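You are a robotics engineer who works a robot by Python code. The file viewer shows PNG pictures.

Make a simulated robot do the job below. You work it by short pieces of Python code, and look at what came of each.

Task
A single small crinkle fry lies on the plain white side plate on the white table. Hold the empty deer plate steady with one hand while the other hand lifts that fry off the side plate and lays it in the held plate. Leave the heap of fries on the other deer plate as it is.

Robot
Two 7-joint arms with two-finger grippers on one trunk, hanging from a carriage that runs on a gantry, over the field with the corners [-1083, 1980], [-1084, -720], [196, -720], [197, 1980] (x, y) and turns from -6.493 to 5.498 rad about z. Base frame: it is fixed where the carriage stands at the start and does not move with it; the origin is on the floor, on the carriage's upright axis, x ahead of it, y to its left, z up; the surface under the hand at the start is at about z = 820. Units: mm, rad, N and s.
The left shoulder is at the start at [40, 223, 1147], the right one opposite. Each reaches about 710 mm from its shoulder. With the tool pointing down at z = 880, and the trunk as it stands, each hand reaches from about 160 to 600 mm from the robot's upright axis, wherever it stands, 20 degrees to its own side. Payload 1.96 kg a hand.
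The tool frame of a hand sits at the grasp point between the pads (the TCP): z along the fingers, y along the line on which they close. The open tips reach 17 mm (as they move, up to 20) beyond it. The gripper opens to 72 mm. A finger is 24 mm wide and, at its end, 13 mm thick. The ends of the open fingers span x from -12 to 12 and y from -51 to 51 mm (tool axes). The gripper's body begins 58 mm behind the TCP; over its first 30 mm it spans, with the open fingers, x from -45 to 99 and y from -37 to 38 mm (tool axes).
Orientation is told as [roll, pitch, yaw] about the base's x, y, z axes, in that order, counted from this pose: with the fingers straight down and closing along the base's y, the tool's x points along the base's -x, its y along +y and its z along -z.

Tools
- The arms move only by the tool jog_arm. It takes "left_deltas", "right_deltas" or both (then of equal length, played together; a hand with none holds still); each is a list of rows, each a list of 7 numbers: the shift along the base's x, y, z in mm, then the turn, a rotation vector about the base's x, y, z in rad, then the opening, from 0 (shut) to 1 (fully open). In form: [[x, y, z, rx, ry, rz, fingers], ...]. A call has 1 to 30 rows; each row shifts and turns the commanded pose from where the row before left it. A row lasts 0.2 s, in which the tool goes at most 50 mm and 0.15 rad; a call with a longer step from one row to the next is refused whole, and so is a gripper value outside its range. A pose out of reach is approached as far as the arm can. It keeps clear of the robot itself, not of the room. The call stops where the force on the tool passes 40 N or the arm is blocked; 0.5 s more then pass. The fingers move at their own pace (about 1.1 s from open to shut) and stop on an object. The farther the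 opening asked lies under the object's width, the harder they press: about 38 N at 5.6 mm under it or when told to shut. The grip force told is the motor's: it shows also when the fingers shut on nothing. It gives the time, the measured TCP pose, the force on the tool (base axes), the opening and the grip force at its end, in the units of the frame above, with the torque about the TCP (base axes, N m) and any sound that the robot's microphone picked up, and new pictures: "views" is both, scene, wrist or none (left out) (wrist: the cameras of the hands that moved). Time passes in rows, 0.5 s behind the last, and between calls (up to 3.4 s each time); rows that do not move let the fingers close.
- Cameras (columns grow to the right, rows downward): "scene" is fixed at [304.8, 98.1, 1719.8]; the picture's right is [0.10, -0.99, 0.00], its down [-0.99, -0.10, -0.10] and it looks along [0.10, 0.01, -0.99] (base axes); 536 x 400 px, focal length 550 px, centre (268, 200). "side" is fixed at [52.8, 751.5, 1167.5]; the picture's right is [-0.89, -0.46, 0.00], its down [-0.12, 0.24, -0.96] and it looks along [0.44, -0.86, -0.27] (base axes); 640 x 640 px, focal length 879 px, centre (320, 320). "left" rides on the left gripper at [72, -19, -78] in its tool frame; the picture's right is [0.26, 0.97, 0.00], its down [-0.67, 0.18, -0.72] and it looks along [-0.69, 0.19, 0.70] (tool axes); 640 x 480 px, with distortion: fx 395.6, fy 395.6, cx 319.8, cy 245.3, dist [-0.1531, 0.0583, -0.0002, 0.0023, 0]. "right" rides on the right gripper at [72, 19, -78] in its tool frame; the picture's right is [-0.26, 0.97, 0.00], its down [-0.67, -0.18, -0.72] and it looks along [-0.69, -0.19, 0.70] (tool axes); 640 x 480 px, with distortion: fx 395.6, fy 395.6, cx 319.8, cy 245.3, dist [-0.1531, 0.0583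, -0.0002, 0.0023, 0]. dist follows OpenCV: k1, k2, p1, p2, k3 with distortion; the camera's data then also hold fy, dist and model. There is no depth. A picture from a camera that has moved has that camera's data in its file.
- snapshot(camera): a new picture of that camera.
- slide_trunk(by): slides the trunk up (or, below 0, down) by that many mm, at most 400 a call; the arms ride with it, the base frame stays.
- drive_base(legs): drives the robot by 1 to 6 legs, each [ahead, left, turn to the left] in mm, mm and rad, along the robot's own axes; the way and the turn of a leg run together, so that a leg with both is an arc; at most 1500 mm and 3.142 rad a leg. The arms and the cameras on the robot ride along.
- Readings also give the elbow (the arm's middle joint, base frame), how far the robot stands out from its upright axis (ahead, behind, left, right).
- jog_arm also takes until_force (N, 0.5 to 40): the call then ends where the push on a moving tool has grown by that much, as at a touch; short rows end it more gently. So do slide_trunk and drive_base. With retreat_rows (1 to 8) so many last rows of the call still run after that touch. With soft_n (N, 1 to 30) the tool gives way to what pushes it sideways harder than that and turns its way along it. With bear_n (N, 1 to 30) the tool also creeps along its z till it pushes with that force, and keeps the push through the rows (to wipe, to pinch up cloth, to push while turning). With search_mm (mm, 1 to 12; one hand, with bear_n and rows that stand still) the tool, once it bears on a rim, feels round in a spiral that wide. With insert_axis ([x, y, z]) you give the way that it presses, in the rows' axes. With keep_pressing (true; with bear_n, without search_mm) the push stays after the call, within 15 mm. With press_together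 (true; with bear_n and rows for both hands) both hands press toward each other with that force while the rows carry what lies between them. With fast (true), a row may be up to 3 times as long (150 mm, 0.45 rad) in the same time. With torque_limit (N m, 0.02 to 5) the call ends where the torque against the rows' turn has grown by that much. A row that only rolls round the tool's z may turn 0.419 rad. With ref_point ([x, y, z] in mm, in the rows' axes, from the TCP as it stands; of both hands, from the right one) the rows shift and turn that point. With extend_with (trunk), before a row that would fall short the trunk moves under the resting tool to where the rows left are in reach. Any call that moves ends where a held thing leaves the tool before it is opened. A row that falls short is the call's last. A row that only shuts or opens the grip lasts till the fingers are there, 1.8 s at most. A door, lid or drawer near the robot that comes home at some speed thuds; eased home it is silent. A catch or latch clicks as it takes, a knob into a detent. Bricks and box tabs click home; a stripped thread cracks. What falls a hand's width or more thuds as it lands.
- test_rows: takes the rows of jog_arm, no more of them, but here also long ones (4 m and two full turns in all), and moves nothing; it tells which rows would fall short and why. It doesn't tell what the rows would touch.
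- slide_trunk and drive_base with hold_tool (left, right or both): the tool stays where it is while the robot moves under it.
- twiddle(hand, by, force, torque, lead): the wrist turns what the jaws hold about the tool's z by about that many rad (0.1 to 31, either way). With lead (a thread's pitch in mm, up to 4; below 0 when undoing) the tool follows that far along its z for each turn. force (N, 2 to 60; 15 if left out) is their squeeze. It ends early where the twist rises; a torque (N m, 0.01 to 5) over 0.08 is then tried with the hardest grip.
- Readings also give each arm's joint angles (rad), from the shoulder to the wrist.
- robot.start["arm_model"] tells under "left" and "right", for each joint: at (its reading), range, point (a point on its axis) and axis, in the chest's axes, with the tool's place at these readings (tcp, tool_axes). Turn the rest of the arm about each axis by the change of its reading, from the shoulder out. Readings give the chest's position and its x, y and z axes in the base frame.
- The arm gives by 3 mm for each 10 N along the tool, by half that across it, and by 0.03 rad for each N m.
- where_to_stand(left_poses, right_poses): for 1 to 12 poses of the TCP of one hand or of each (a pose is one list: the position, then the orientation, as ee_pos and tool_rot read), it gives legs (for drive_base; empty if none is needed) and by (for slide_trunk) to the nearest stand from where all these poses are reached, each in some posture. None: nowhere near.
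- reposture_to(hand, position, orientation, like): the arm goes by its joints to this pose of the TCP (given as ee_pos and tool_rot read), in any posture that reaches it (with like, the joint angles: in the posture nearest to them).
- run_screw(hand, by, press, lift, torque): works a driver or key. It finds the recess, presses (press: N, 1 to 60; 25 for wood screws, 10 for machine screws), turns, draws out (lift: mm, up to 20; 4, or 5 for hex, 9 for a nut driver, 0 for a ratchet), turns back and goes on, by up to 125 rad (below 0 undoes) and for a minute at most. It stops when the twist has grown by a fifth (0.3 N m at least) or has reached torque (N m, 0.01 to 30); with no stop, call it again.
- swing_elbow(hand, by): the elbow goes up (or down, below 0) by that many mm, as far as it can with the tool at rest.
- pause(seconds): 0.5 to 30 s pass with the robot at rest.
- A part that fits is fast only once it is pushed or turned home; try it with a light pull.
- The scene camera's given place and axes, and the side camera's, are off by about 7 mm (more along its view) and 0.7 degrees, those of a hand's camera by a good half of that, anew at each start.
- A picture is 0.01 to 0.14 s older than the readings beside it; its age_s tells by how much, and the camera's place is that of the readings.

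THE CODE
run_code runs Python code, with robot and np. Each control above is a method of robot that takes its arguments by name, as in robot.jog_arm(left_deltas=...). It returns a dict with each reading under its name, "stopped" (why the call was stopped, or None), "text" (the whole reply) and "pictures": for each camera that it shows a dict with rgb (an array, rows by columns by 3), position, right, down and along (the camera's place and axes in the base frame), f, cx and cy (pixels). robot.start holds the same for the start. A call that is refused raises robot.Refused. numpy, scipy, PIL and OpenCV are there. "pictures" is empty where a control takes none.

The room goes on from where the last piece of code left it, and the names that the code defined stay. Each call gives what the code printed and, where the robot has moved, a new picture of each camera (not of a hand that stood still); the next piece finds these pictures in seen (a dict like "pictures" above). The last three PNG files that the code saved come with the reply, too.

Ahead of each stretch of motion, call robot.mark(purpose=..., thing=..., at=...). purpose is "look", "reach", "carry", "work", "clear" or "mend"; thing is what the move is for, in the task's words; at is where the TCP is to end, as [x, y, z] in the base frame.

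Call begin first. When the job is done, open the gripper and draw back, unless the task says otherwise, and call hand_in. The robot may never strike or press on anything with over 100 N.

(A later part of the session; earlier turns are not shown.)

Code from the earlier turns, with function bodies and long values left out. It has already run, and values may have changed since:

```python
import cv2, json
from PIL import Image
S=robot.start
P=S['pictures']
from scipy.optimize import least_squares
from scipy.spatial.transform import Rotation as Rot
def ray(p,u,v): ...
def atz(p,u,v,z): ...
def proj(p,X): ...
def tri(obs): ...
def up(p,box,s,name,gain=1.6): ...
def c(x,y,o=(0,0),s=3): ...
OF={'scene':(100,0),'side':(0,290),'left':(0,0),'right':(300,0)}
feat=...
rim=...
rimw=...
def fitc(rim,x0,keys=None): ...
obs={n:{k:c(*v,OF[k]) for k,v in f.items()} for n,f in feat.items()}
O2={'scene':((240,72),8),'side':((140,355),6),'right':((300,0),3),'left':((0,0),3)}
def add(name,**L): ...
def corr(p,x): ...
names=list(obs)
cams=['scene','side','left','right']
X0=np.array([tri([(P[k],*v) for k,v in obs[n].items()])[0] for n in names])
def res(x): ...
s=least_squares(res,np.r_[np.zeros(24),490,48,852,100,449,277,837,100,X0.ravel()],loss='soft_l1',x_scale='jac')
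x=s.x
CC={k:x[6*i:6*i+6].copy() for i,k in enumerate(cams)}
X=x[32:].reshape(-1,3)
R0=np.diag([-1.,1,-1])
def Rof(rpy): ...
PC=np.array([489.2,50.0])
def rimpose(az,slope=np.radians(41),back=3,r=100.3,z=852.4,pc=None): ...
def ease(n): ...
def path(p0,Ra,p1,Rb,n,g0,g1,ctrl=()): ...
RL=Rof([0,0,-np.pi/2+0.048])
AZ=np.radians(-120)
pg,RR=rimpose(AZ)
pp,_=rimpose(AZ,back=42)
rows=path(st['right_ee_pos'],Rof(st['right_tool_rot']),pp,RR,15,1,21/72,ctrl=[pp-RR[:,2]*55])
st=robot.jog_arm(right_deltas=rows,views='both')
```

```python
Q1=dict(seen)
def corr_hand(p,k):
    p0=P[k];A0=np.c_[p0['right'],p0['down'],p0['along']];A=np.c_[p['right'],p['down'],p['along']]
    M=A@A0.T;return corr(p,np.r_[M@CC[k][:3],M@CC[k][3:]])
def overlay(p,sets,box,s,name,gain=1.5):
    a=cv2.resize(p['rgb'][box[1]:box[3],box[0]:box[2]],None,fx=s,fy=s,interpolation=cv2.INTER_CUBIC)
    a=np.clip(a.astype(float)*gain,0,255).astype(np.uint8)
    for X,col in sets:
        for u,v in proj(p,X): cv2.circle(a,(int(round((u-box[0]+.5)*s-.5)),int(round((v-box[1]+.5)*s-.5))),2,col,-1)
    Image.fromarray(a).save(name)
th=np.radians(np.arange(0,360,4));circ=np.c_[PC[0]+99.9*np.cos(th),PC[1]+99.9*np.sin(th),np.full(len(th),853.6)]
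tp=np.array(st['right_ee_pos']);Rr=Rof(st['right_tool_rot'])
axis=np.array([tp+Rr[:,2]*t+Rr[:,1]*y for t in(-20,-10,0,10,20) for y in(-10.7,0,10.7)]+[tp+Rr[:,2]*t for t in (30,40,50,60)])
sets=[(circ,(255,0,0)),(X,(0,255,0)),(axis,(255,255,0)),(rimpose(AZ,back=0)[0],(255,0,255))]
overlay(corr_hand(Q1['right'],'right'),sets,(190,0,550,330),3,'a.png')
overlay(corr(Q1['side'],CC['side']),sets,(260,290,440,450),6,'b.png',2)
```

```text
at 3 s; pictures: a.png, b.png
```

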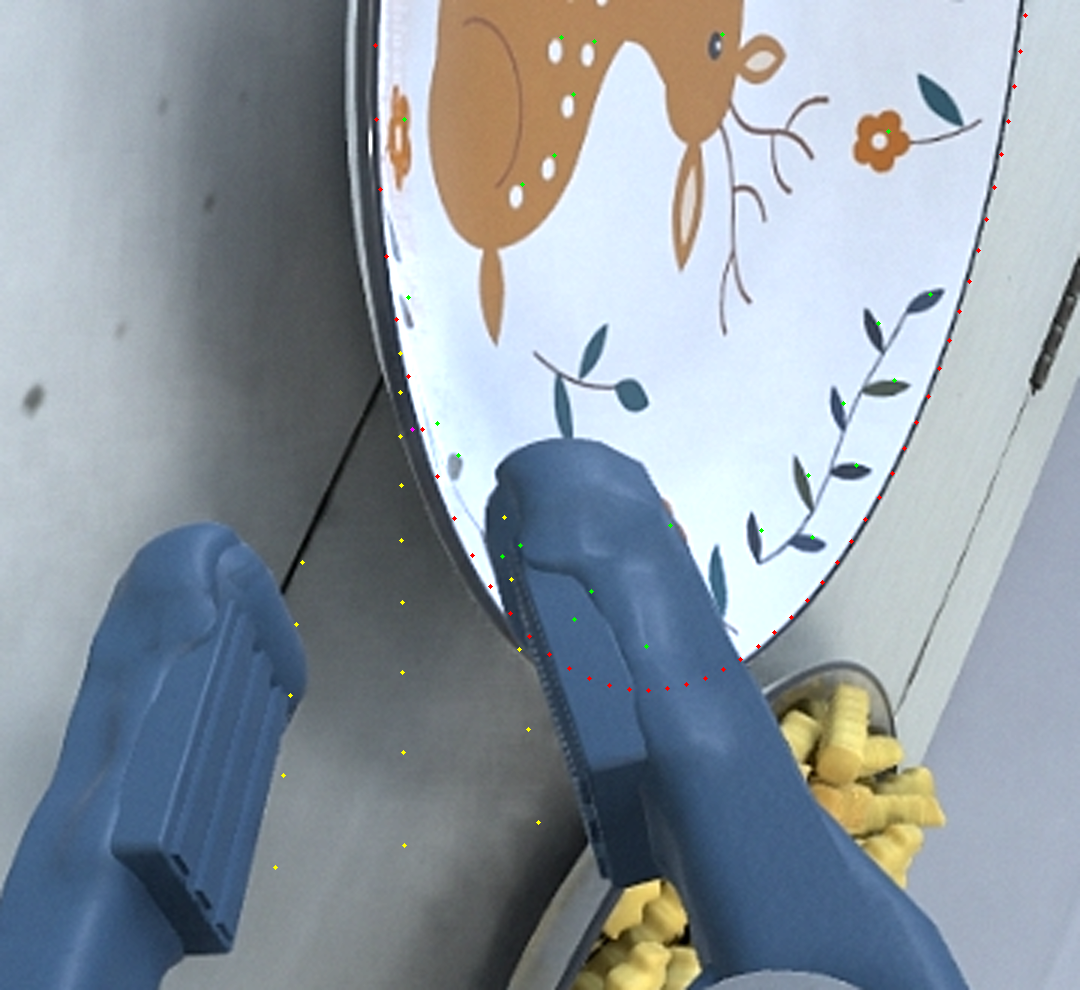

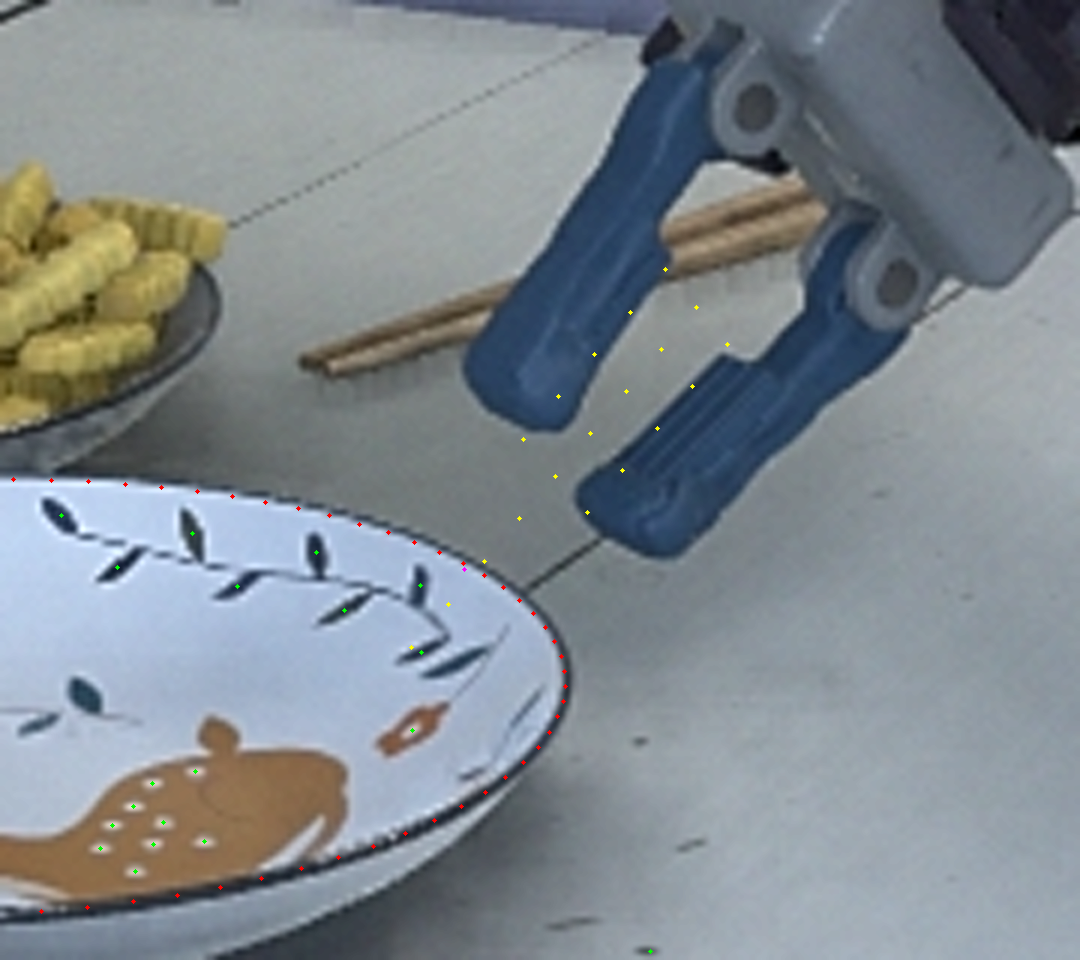

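```python
d=RR[:,2]*41+RR[:,1]*0.7
rows=path([0,0,0],RR,d,RR,7,21/72,21/72)
st=robot.jog_arm(right_deltas=rows,views='both',until_force=5);print(st['stopped'])
def rep(st,h): print(h,{k[len(h)+1:]:v for k,v in st.items() if k.startswith(h+'_') and 'joint' not in k})
rep(st,'right')
up(st['pictures']['side'],(260,320,440,480),6,'b.png',2)
```

```text
None
right {'ee_pos': [438.6, -36.4, 852.8], 'tool_rot': [0.857, 0.0, -0.524], 'contact_force': [-0.4, -0.2, -1.0], 'moment': [0.01, 0.0, -0.01], 'opening': 21.4, 'grip_force': 0.1, 'elbow': [282.2, -322.1, 1162.9]}
Traceback (most recent call last):
  File "code9", line 7, in <module>
    up(st['pictures']['side'],(260,320,440,480),6,'b.png',2)
       ~~~~~~~~~~~~~~^^^^^^^^
KeyError: 'side'
at 6 s; pictures: scene, right, side
```

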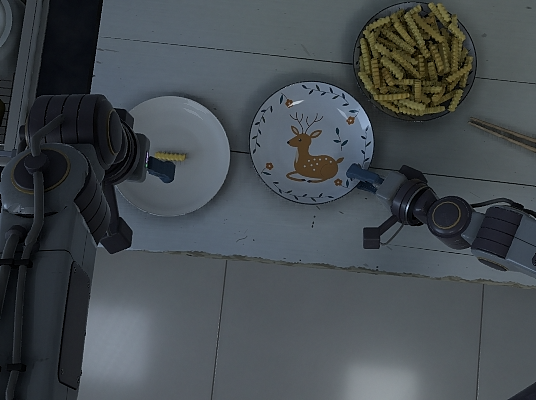

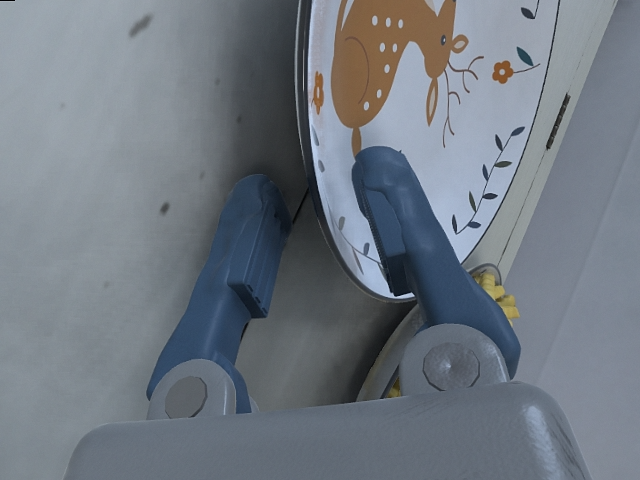

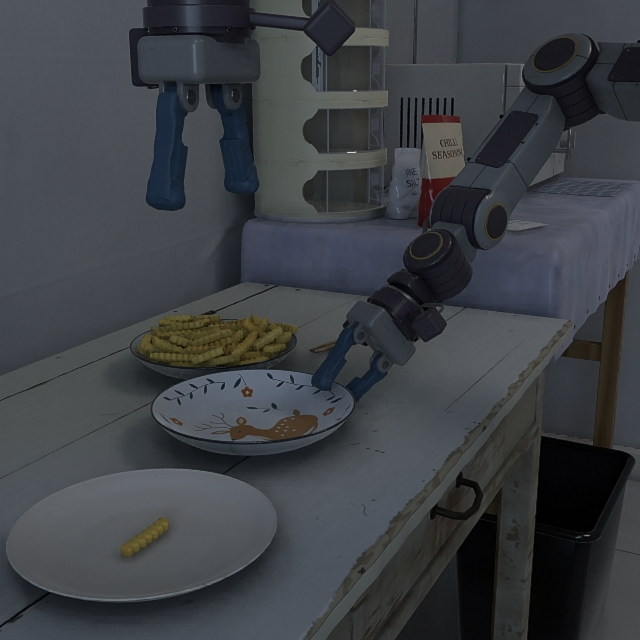

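```python
Q2=dict(seen)
robot.mark(purpose='reach',thing='empty deer plate',at=[float(a) for a in st['right_ee_pos']])
st=robot.jog_arm(right_deltas=[[0,0,0,0,0,0,0]],views='both');print(st['stopped']);rep(st,'right')
sd=robot.snapshot(camera='side')['pictures']['side']
up(sd,(140,320,440,480),4,'b.png',2)
```

```text
None
right {'ee_pos': [439.0, -36.6, 853.5], 'tool_rot': [0.858, -0.004, -0.523], 'contact_force': [0.6, 0.8, 0.7], 'mean force': [0.17, 0.78, 0.82], 'moment': [-0.08, -0.07, 0.14], 'opening': 4.3, 'grip_force': 35.8, 'elbow': [281.6, -323.1, 1160.8]}
at 7 s; pictures: scene, right, side, b.png
```

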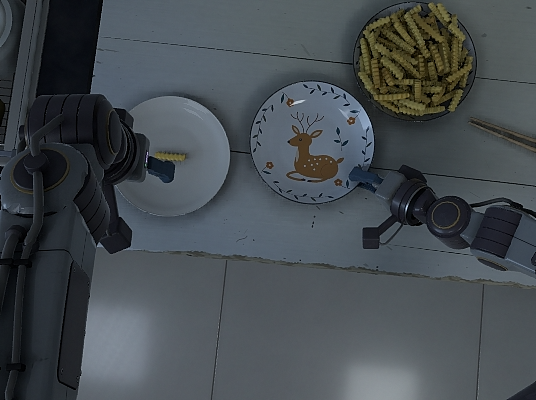

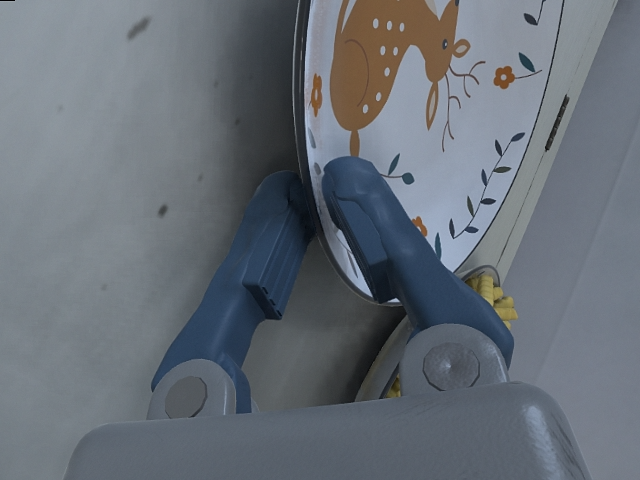

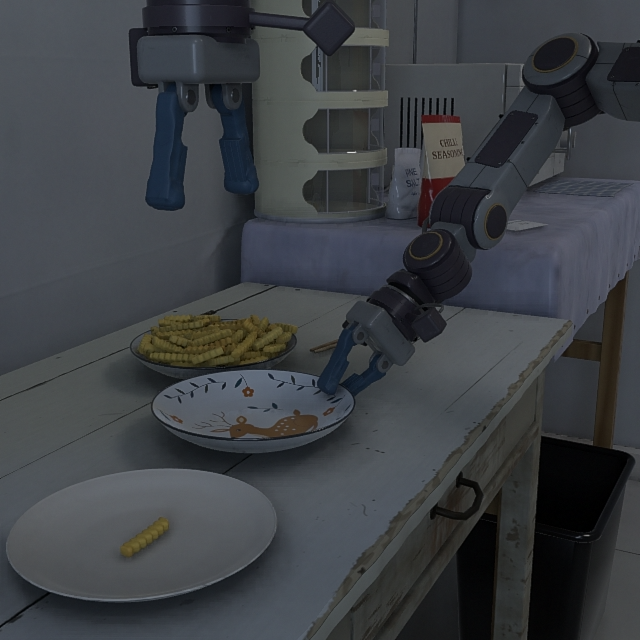

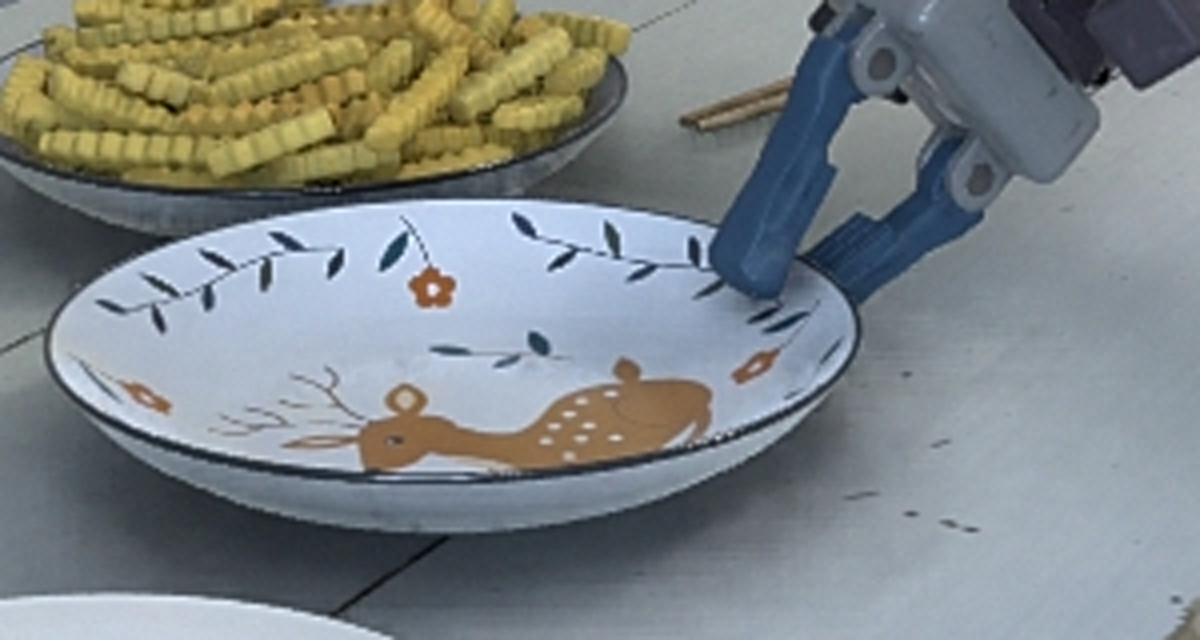

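```python
def plane(p,a,b):
    o,d1=ray(p,*a);_,d2=ray(p,*b);n=np.cross(d1,d2);return o,n/np.linalg.norm(n)
Cs=corr(P['scene'],CC['scene']);Cl=corr(P['left'],CC['left'])
o,n=plane(Cs,(102.5,0),(90,92))
for q in[(512,0),(445,128),(384,243)]:
    o2,d=ray(Cl,*q);print((o2+d*((o-o2)@n)/(d@n)).round())
```

```text
[339. 422. 830.]
[463. 423. 829.]
[630. 423. 831.]
at 7 s; pictures: none, as the robot has not moved
```

```python
robot.mark(purpose='reach',thing='crinkle fry on the side plate',at=[446.5,277.5,845])
ph=np.array([446.5,277.5,885])
rows=path(st['left_ee_pos'],Rof(st['left_tool_rot']),ph,RL,17,1,30/72,ctrl=[ph+[0,0,70]])
print(np.linalg.norm(np.array(rows)[:,3:6],axis=1).max())
st=robot.jog_arm(left_deltas=rows,views='both');print(st['stopped']);rep(st,'left');rep(st,'right')
```

```text
0.14041367473664432
None
left {'ee_pos': [445.9, 276.8, 884.6], 'tool_rot': [0.001, 0.002, -1.522], 'contact_force': [-0.6, -0.2, -0.3], 'moment': [-0.01, 0.01, -0.03], 'opening': 31.2, 'grip_force': 0.0, 'elbow': [276.9, 212.8, 1257.2]}
right {'ee_pos': [439.0, -36.8, 853.5], 'tool_rot': [0.855, -0.002, -0.524], 'contact_force': [-0.4, 1.1, 0.1], 'moment': [-0.09, -0.02, 0.1], 'opening': 4.3, 'grip_force': 35.7, 'elbow': [281.6, -323.1, 1160.8]}
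at 11 s; pictures: scene, left, side
```

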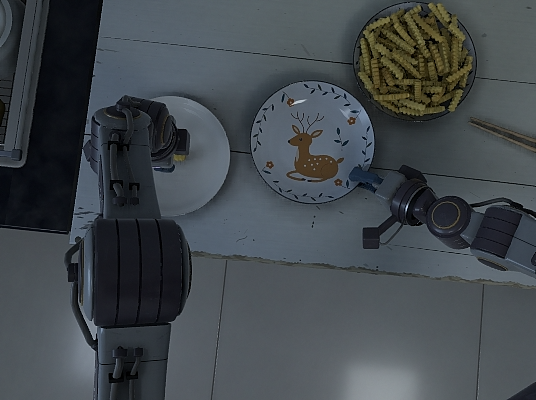

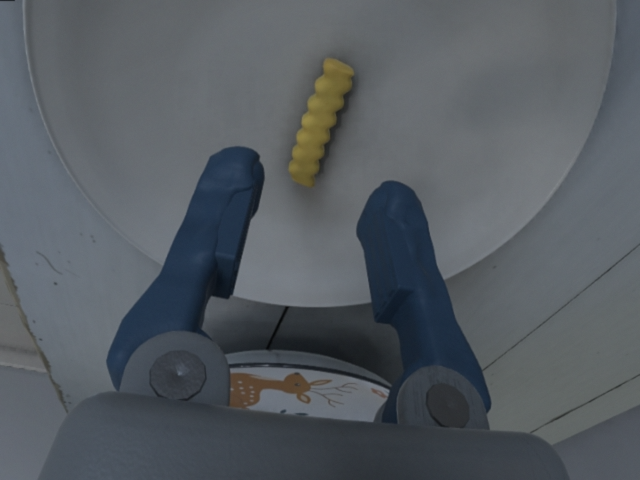

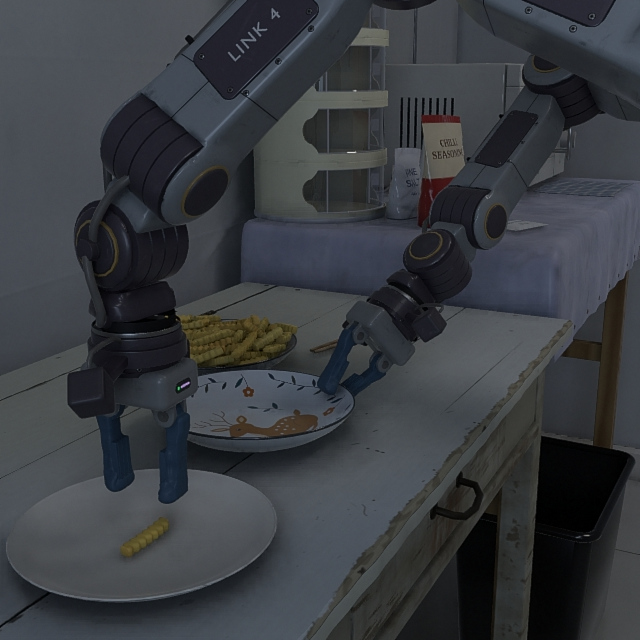

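```python
Q3=dict(seen);L=corr_hand(Q3['left'],'left');Sd=corr(Q3['side'],CC['side'])
def mask(p,box):
    h=cv2.cvtColor(p['rgb'],cv2.COLOR_RGB2HSV);m=(h[...,0]>15)&(h[...,0]<35)&(h[...,1]>90)
    mm=np.zeros_like(m);mm[box[1]:box[3],box[0]:box[2]]=m[box[1]:box[3],box[0]:box[2]];return mm
ms=[(L,mask(L,(270,40,370,200))),(Sd,mask(Sd,(110,510,180,570))),(Cl,mask(Cl,(270,50,350,100))),(Cs,mask(Cs,(150,148,192,165)))]
ob=[(p,np.nonzero(m)[1].mean(),np.nonzero(m)[0].mean()) for p,m in ms];print(tri(ob),tri([ob[0],ob[2],ob[3]]))
for p,m in ms[:1]+ms[2:3]:
    v,u=np.nonzero(m);W=np.array([atz(p,a,b,829.5) for a,b in zip(u,v)])
    m0=W.mean(0);_,_,Vt=np.linalg.svd(W-m0,full_matrices=False);t=(W-m0)@Vt.T
    print(m0.round(1),Vt[0].round(3),t.min(0).round(1),t.max(0).round(1))
tp=np.array(st['left_ee_pos']);Rl=Rof(st['left_tool_rot'])
axis=np.array([tp+Rl[:,2]*t+Rl[:,1]*y for t in(0,10,20) for y in(-15.6,0,15.6)]+[tp+Rl[:,2]*t for t in (30,40,50,55,60)])
box=np.array([np.array([446.5,277.5,829.5])+Rl@[a,b,cc] for a in(-26,26) for b in(-5.5,5.5) for cc in(-5,5)])
overlay(L,[(axis,(255,0,0)),(box,(0,255,0))],(190,30,440,270),4,'a.png')
overlay(Sd,[(axis,(255,0,0)),(box,(0,255,0))],(85,440,215,570),8,'b.png',2)
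```

```text
(array([446.7, 278.1, 827.3]), [2.3, 1.3, 1.0, 0.5]) (array([447.3, 278. , 823.6]), [1.2, 1.1, 0.5])
[445.2 280.7 829.5] [ 0.011 -1.    -0.   ] [-23.9  -6.4   0. ] [29.1  6.3  0. ]
[445.9 276.9 829.5] [-0.014  1.     0.   ] [-24.7  -5.9   0. ] [25.2  6.2  0. ]
at 11 s; pictures: a.png, b.png
```

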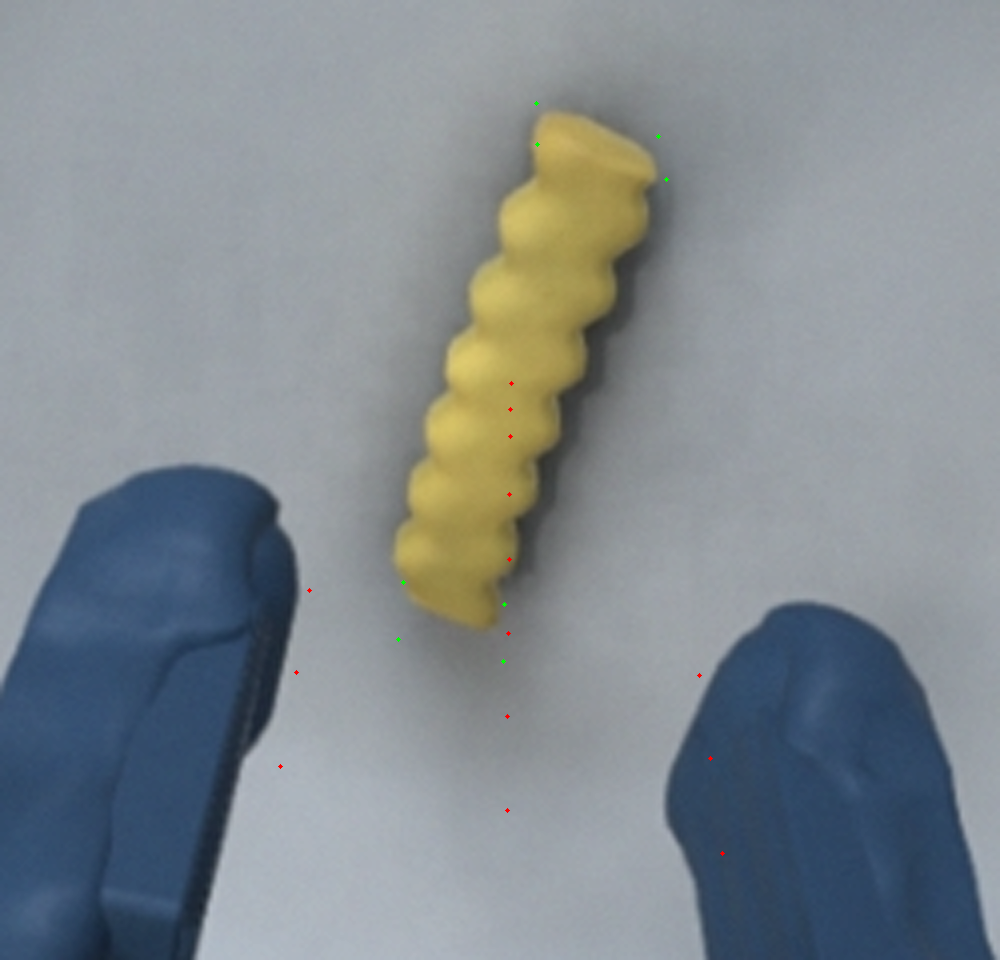

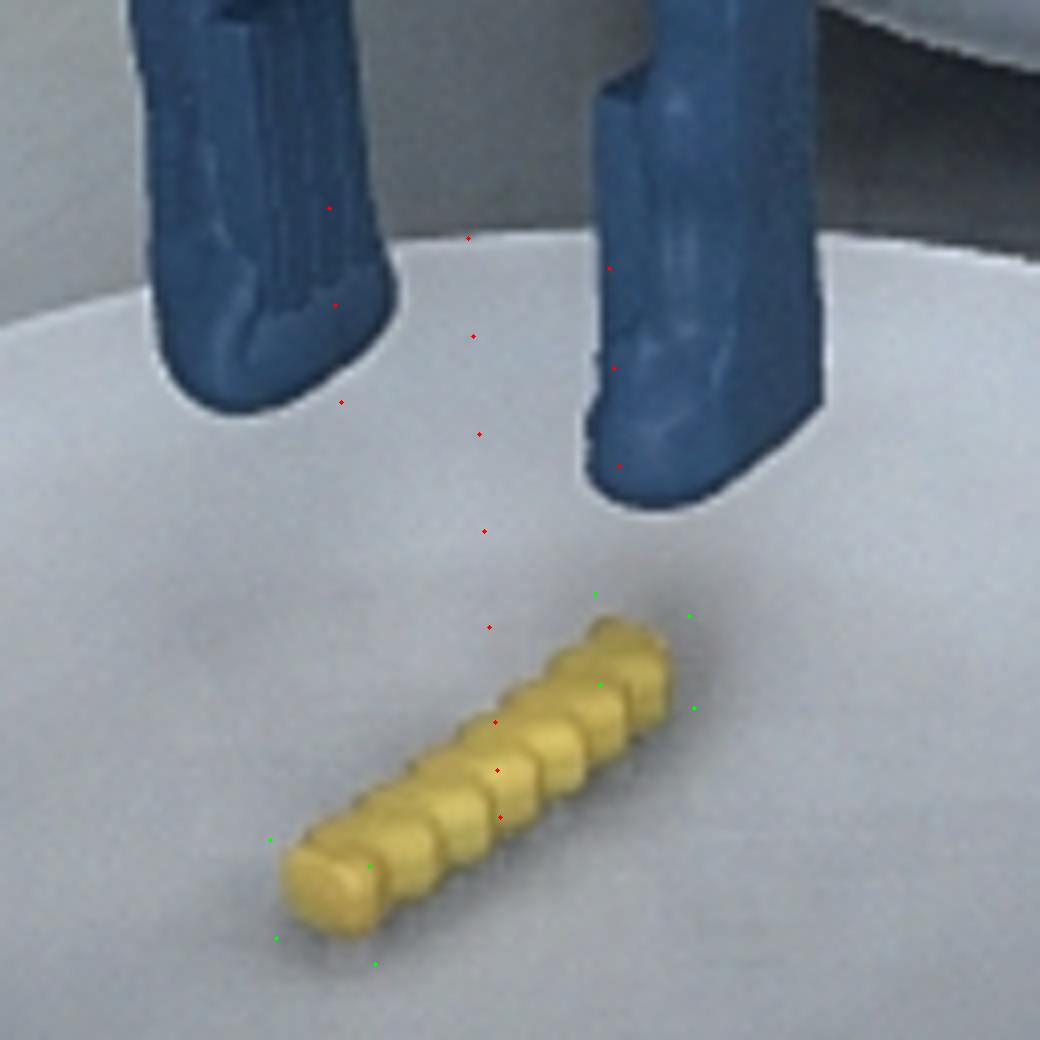

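```python
tgt=np.array([446.0,278.0,844.8]);RL2=Rof([0,0,-np.pi/2+0.015])
robot.mark(purpose='reach',thing='crinkle fry on the side plate',at=[float(a) for a in tgt])
rows=path(ph,RL,tgt,RL2,9,30/72,24/72)
st=robot.jog_arm(left_deltas=rows,views='both',until_force=2.5);print(st['stopped']);rep(st,'left');rep(st,'right')
sd=robot.snapshot(camera='side')['pictures']['side']
up(sd,(85,470,215,590),8,'b.png',2)
```

```text
stopped in row 9 (left hand): the force on the tool changed by as much as was asked; the commanded pose now lies on the row's line, as far along as the tool got
left {'ee_pos': [444.6, 277.2, 846.4], 'tool_rot': [0.002, 0.002, -1.555], 'contact_force': [-0.1, -0.2, -0.5], 'moment': [0.0, 0.01, -0.01], 'opening': 20.9, 'grip_force': 0.0, 'elbow': [290.2, 214.8, 1228.3]}
right {'ee_pos': [439.0, -36.8, 853.6], 'tool_rot': [0.854, -0.006, -0.522], 'contact_force': [0.6, 0.3, 1.1], 'moment': [-0.13, -0.02, 0.04], 'opening': 4.3, 'grip_force': 35.9, 'elbow': [282.0, -322.1, 1160.2]}
at 14 s; pictures: scene, left, side, b.png
```

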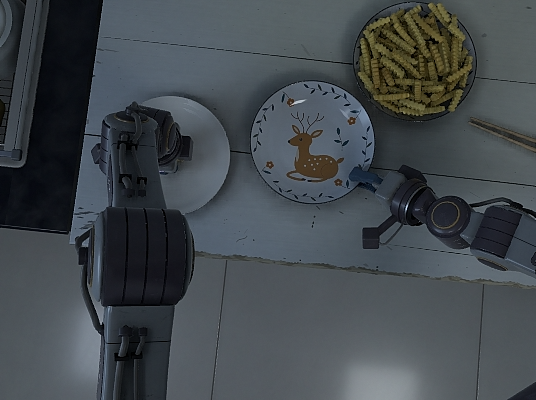

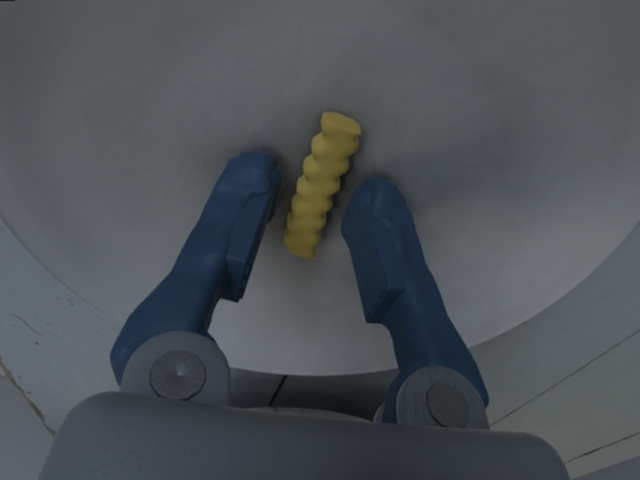

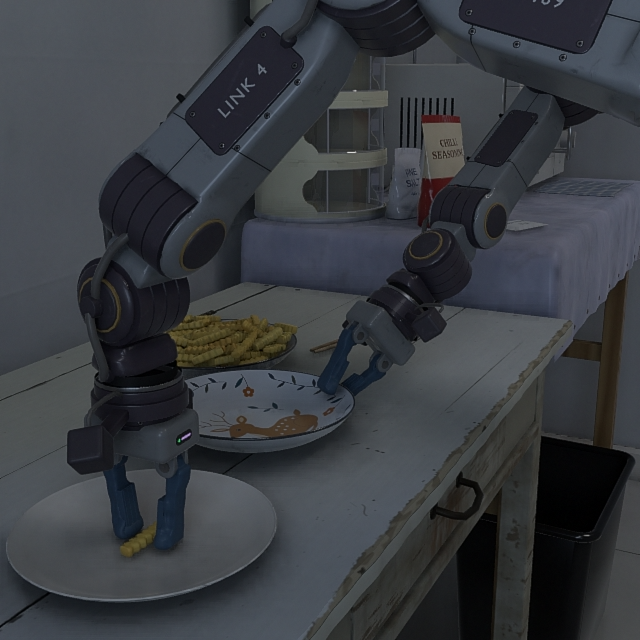

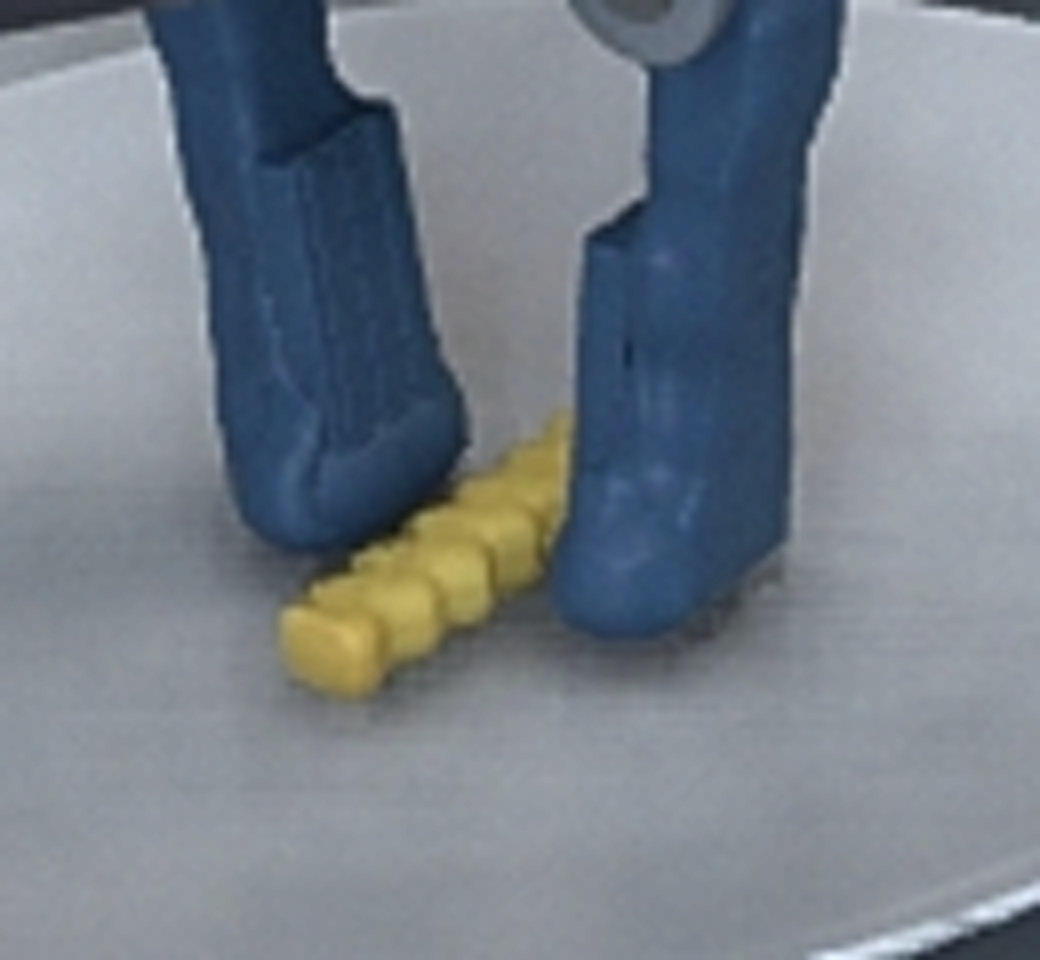

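```python
st=robot.jog_arm(left_deltas=[[0,0,0,0,0,0,9/72]],views='both');print(st['stopped']);rep(st,'left');rep(st,'right')
sd=robot.snapshot(camera='side')['pictures']['side']
up(sd,(85,470,215,590),8,'b.png',2)
```

```text
None
left {'ee_pos': [444.6, 277.4, 846.7], 'tool_rot': [0.002, 0.002, -1.555], 'contact_force': [-0.5, -0.6, 0.2], 'mean force': [0.08, -0.06, 0.67], 'moment': [0.02, 0.0, 0.03], 'opening': 9.1, 'grip_force': 0.1, 'elbow': [287.2, 214.0, 1231.3]}
right {'ee_pos': [439.0, -36.7, 853.7], 'tool_rot': [0.854, -0.006, -0.522], 'contact_force': [-0.2, 0.6, 0.4], 'mean force': [-0.28, 0.43, 1.01], 'moment': [-0.13, -0.06, 0.04], 'opening': 4.3, 'grip_force': 35.6, 'elbow': [282.0, -322.1, 1160.2]}
at 19 s; pictures: scene, left, side, b.png
```

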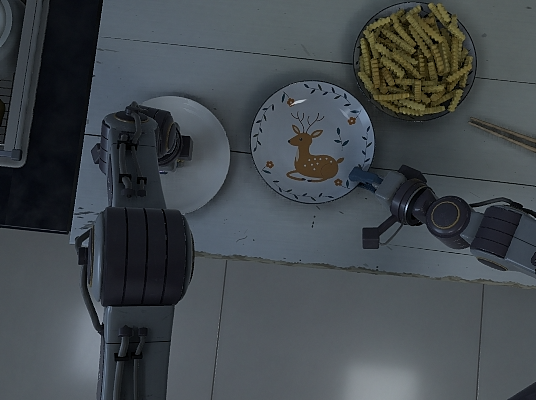

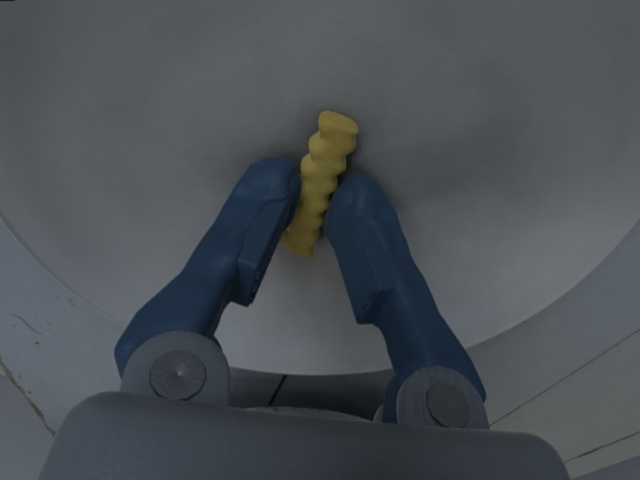

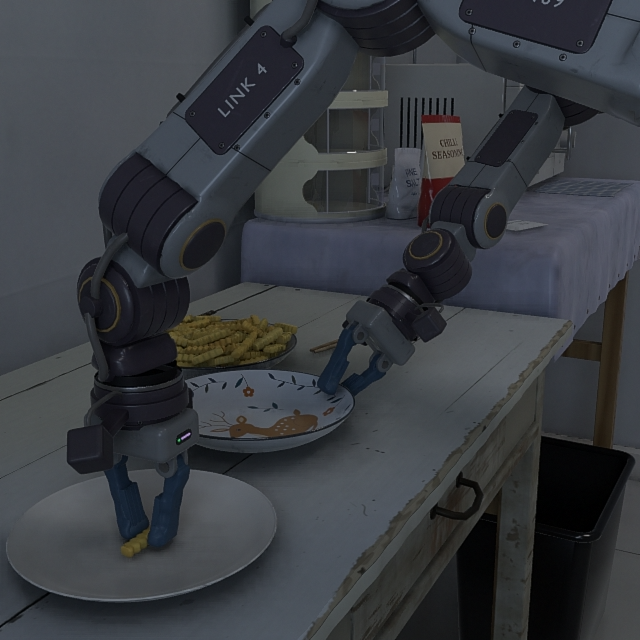

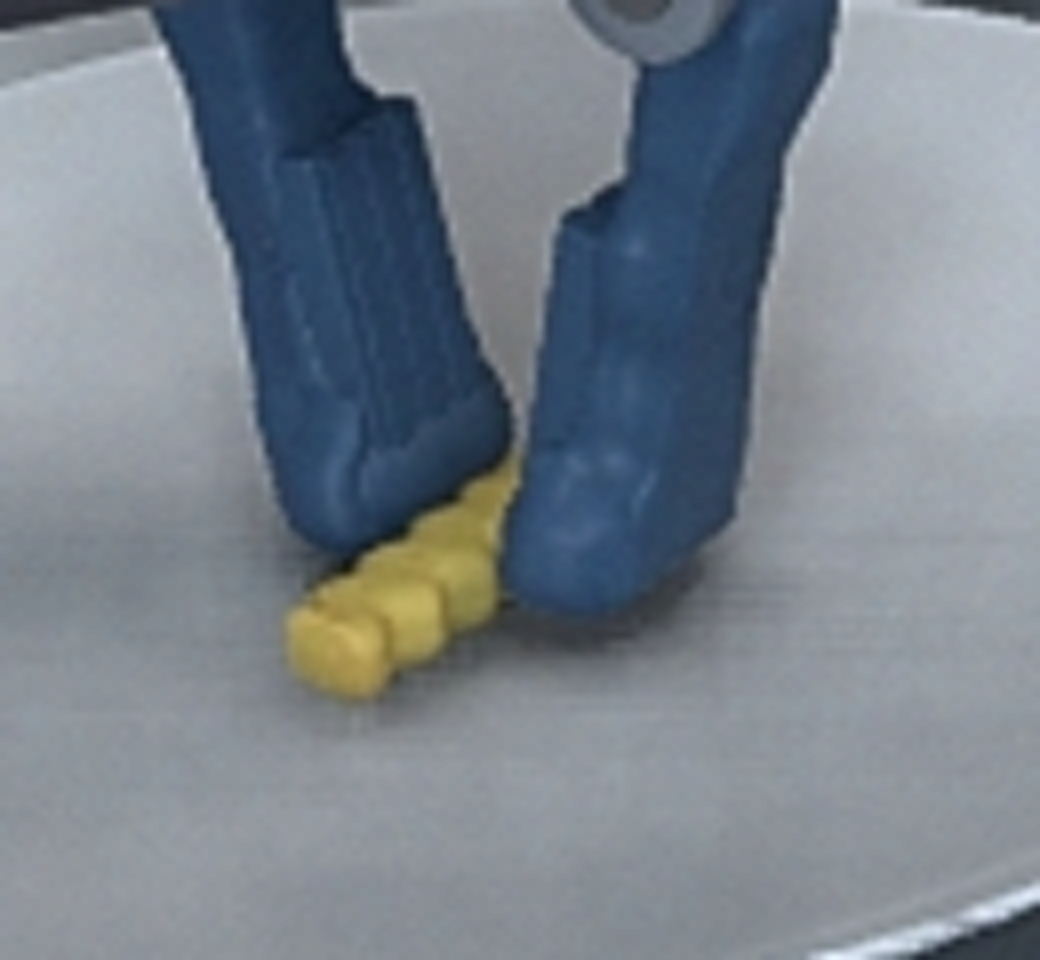

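```python
def aty(p,u,v,y):
    o,d=ray(p,u,v);return (o+d*(y-o[1])/d[1]).round(1)
for n,q,y in[('fry bottom',(345,697),301.5),('fry top',(335,612),301.5),('fry left',(286,645),301.5),('fry right',(392,660),301.5),('near tip',(580,617),287),('far tip',(335,553),287)]:
    print(n,aty(Sd,*c(*q,(85,470),8),y))
up(seen['left'],(230,90,420,280),5,'a.png',2)
```

```text
fry bottom [444.5 301.5 825.1]
fry top [445.  301.5 833.7]
fry left [451.1 301.5 828.7]
fry right [438.7 301.5 830.5]
near tip [428.5 287.  830.1]
far tip [457.1 287.  829.3]
at 19 s; pictures: a.png
```

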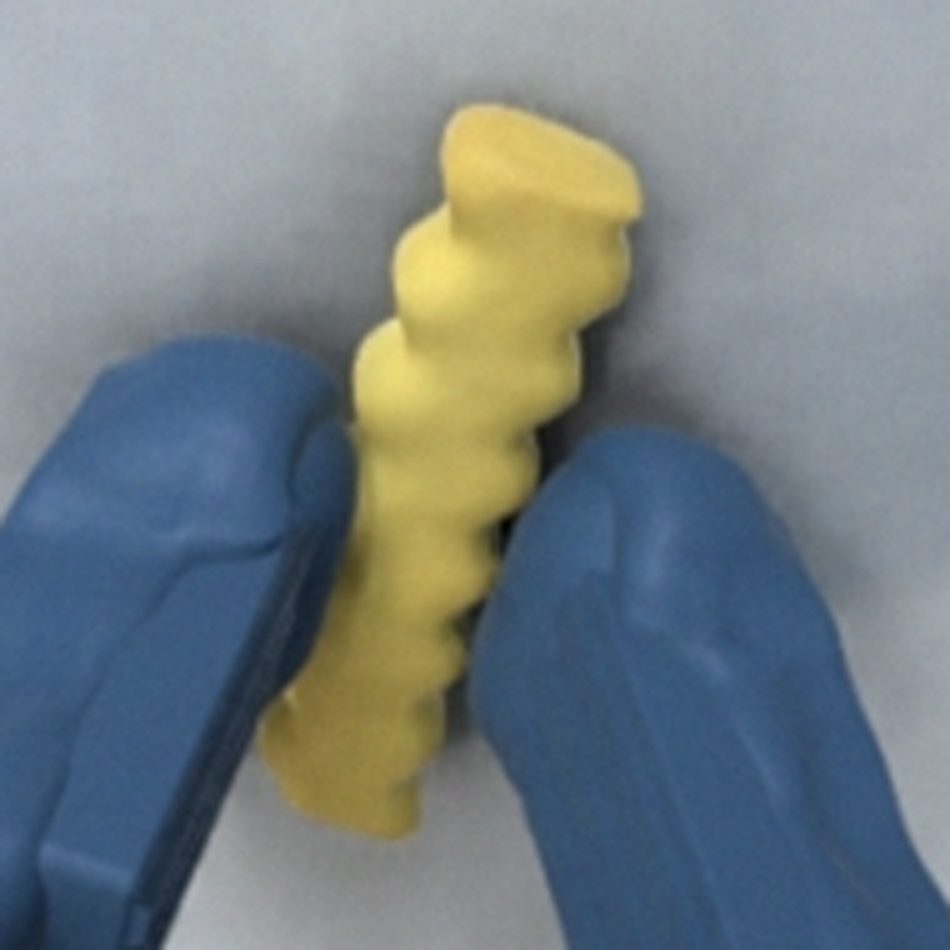

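```python
st=robot.jog_arm(left_deltas=[[0,0,-1.2,0,0,0,9/72],[0,0,-1.0,0,0,0,9/72],[0,0,0,0,0,0,5.5/72]],views='both');print(st['stopped']);rep(st,'left');rep(st,'right')
sd=robot.snapshot(camera='side')['pictures']['side']
up(sd,(85,470,215,590),8,'b.png',2)
up(st['pictures']['left'],(230,90,420,280),5,'a.png',2)
```

```text
None
left {'ee_pos': [445.6, 278.0, 850.7], 'tool_rot': [0.0, 0.004, -1.557], 'contact_force': [-1.6, 0.0, 17.6], 'moment': [-0.02, 0.07, 0.02], 'opening': 0.0, 'grip_force': 7.6, 'elbow': [289.5, 213.3, 1232.3]}
right {'ee_pos': [439.0, -36.6, 853.7], 'tool_rot': [0.854, -0.006, -0.522], 'contact_force': [-0.6, -0.8, 1.3], 'moment': [-0.16, -0.05, 0.06], 'opening': 4.3, 'grip_force': 35.5, 'elbow': [281.9, -321.0, 1161.9]}
at 20 s; pictures: scene, left, side, b.png, a.png
```

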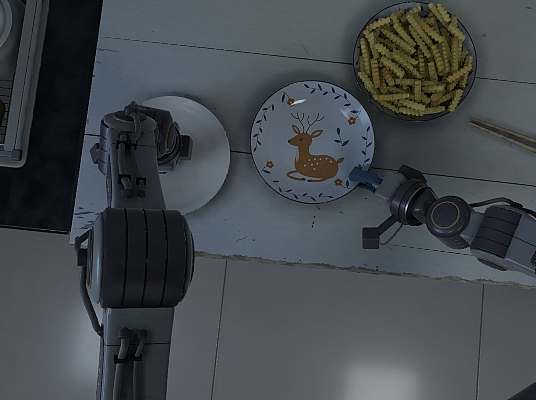

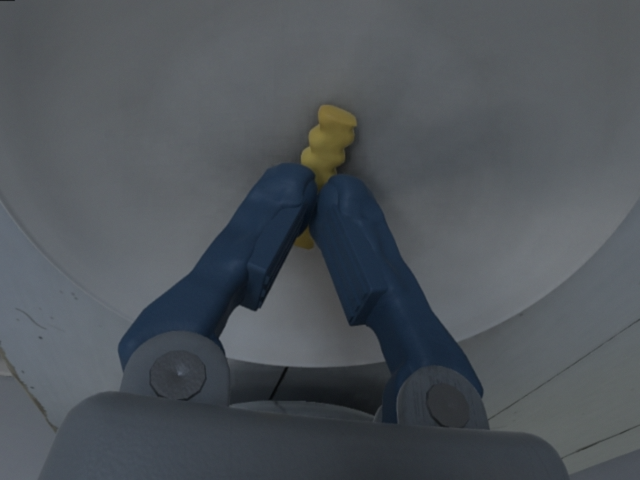

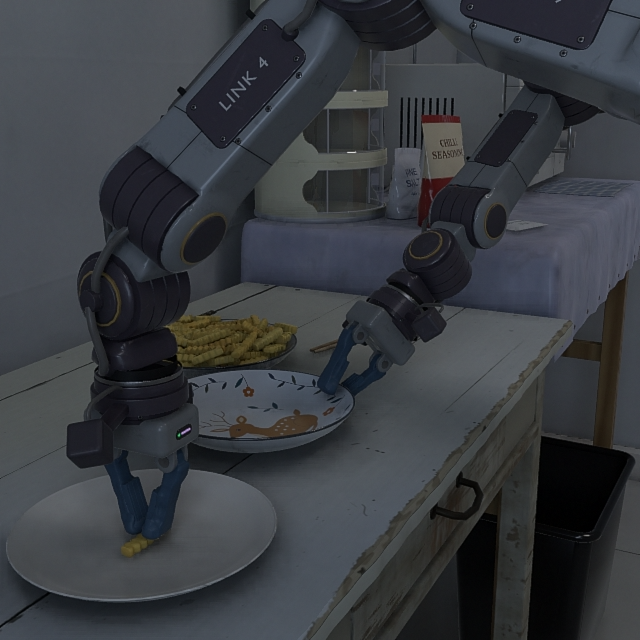

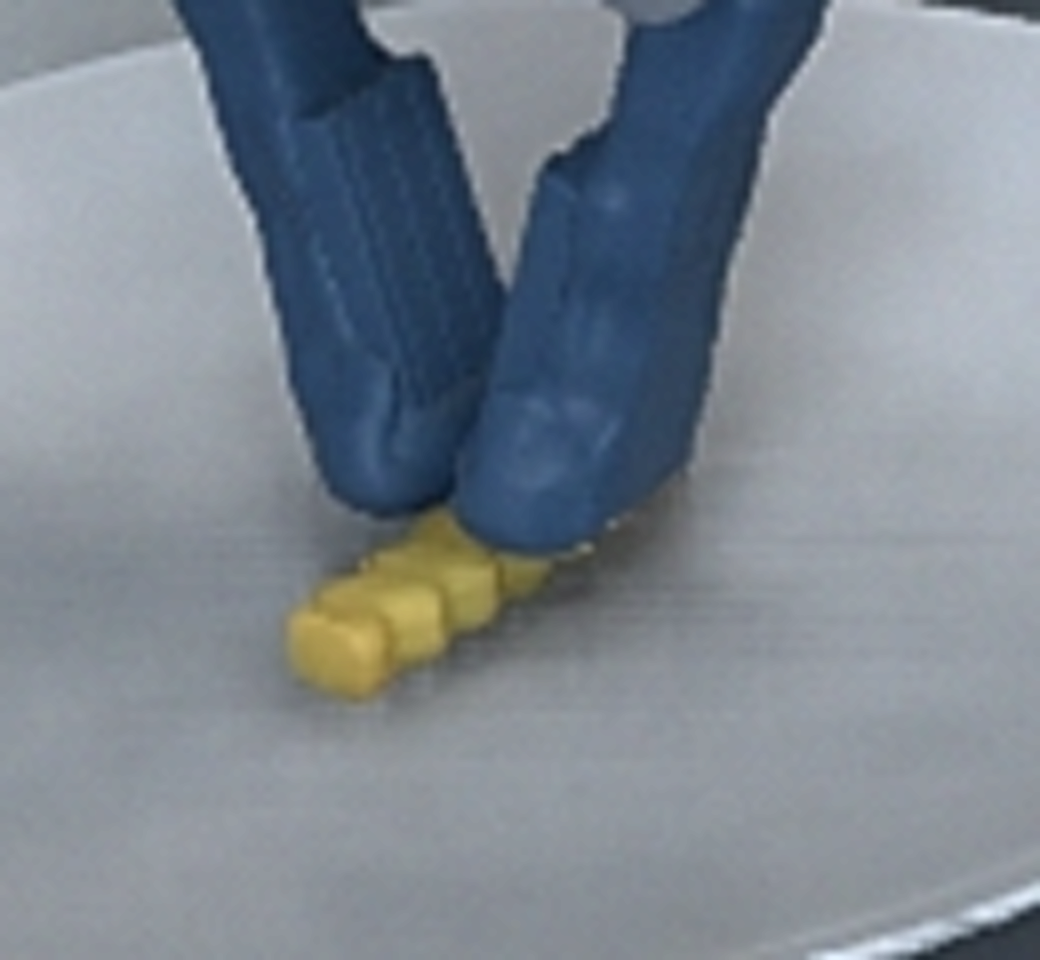

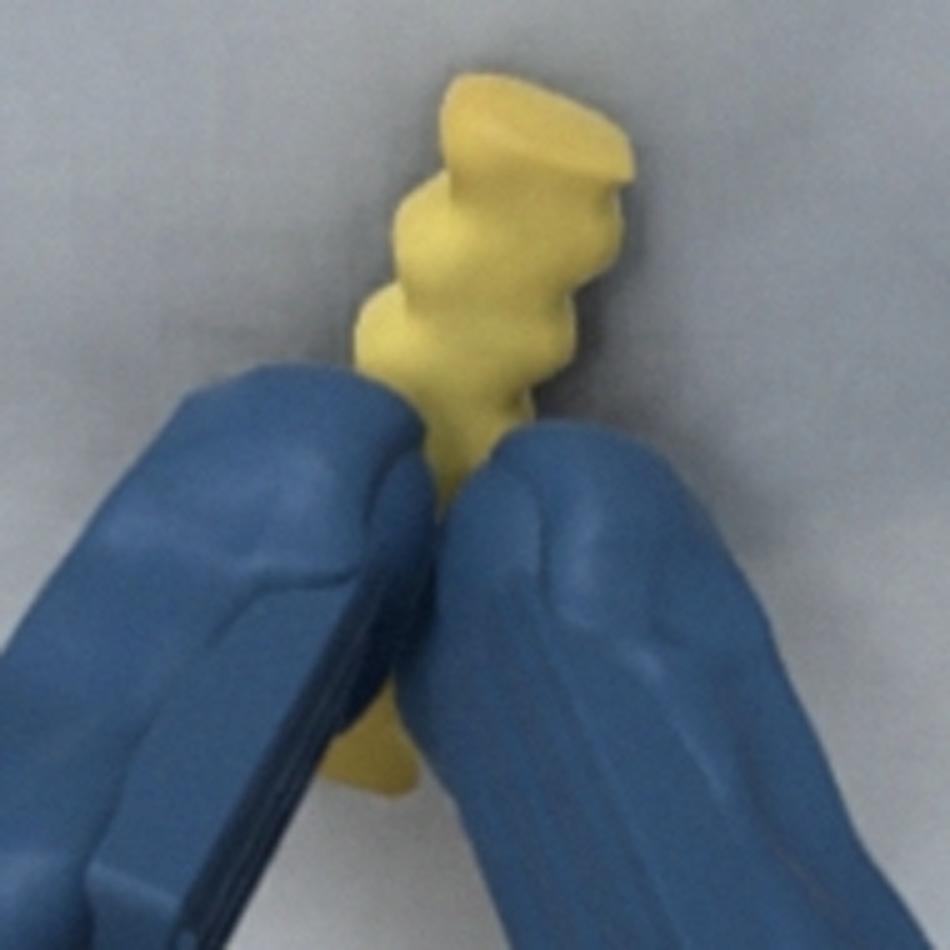

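```python
robot.mark(purpose='mend',thing='crinkle fry on the side plate',at=[445.2,277.8,844.5])
g=18/72
st=robot.jog_arm(left_deltas=[[0,0,4,0,0,0,g],[0,0,0,0,0,0,g]]);print(st['stopped']);rep(st,'left')
st=robot.jog_arm(left_deltas=[[0,0,-1.5,0,0,0,g]]*2+[[0,0,0,0,0,0,g]]*3,bear_n=6,views='both');print(st['text'])
sd=robot.snapshot(camera='side')['pictures']['side']
up(sd,(85,470,215,590),8,'b.png',2)
up(st['pictures']['left'],(230,90,420,280),5,'a.png',2)
```

```text
None
left {'ee_pos': [445.5, 276.8, 847.3], 'tool_rot': [0.0, 0.004, -1.557], 'contact_force': [0.5, 0.1, -0.2], 'moment': [0.01, -0.01, -0.01], 'opening': 18.1, 'grip_force': 0.0, 'elbow': [287.8, 215.3, 1229.7]}
time: 22.2
left_ee_pos: [446.0, 278.0, 846.4]
left_tool_rot: [-0.002, 0.004, -1.557]
left_contact_force: [-2.2, 1.2, 6.3]
left_mean force: [-2.53, 0.68, 9.97]
left_moment: [0.0, 0.03, -0.01]
left_opening: 18.1
left_grip_force: 0.0
left_joint angles: [1.993, -0.066, -0.347, 1.478, -0.391, -0.506, -1.447]
left_elbow: [290.2, 216.2, 1229.4]
right_ee_pos: [438.9, -36.5, 853.7]
right_tool_rot: [0.852, -0.006, -0.524]
right_contact_force: [-0.7, 0.6, 2.2]
right_mean force: [-0.29, 0.02, 1.27]
right_moment: [-0.13, -0.09, 0.03]
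right_opening: 4.3
right_grip_force: 35.8
right_joint angles: [1.717, 0.454, 0.702, 1.751, -0.086, 0.145, 0.122]
right_elbow: [282.7, -320.9, 1161.9]
left joints allow a turn about the tool's z of: [2.094, -5.411]
trunk travel left (down, up): [-470.0, 370.0]
robot x, y, heading: [0.7, 1.0, 0.001]
stands out: [486.0, 94.0, 377.0, 393.0]
chest position: [0.5, 1.4, 1147.6]
chest axes: [[1.0, 0.0, 0.0], [0.0, 1.0, 0.0003], [0.0, -0.0003, 1.0]]
at 22 s; pictures: scene, left, side, b.png, a.png
```

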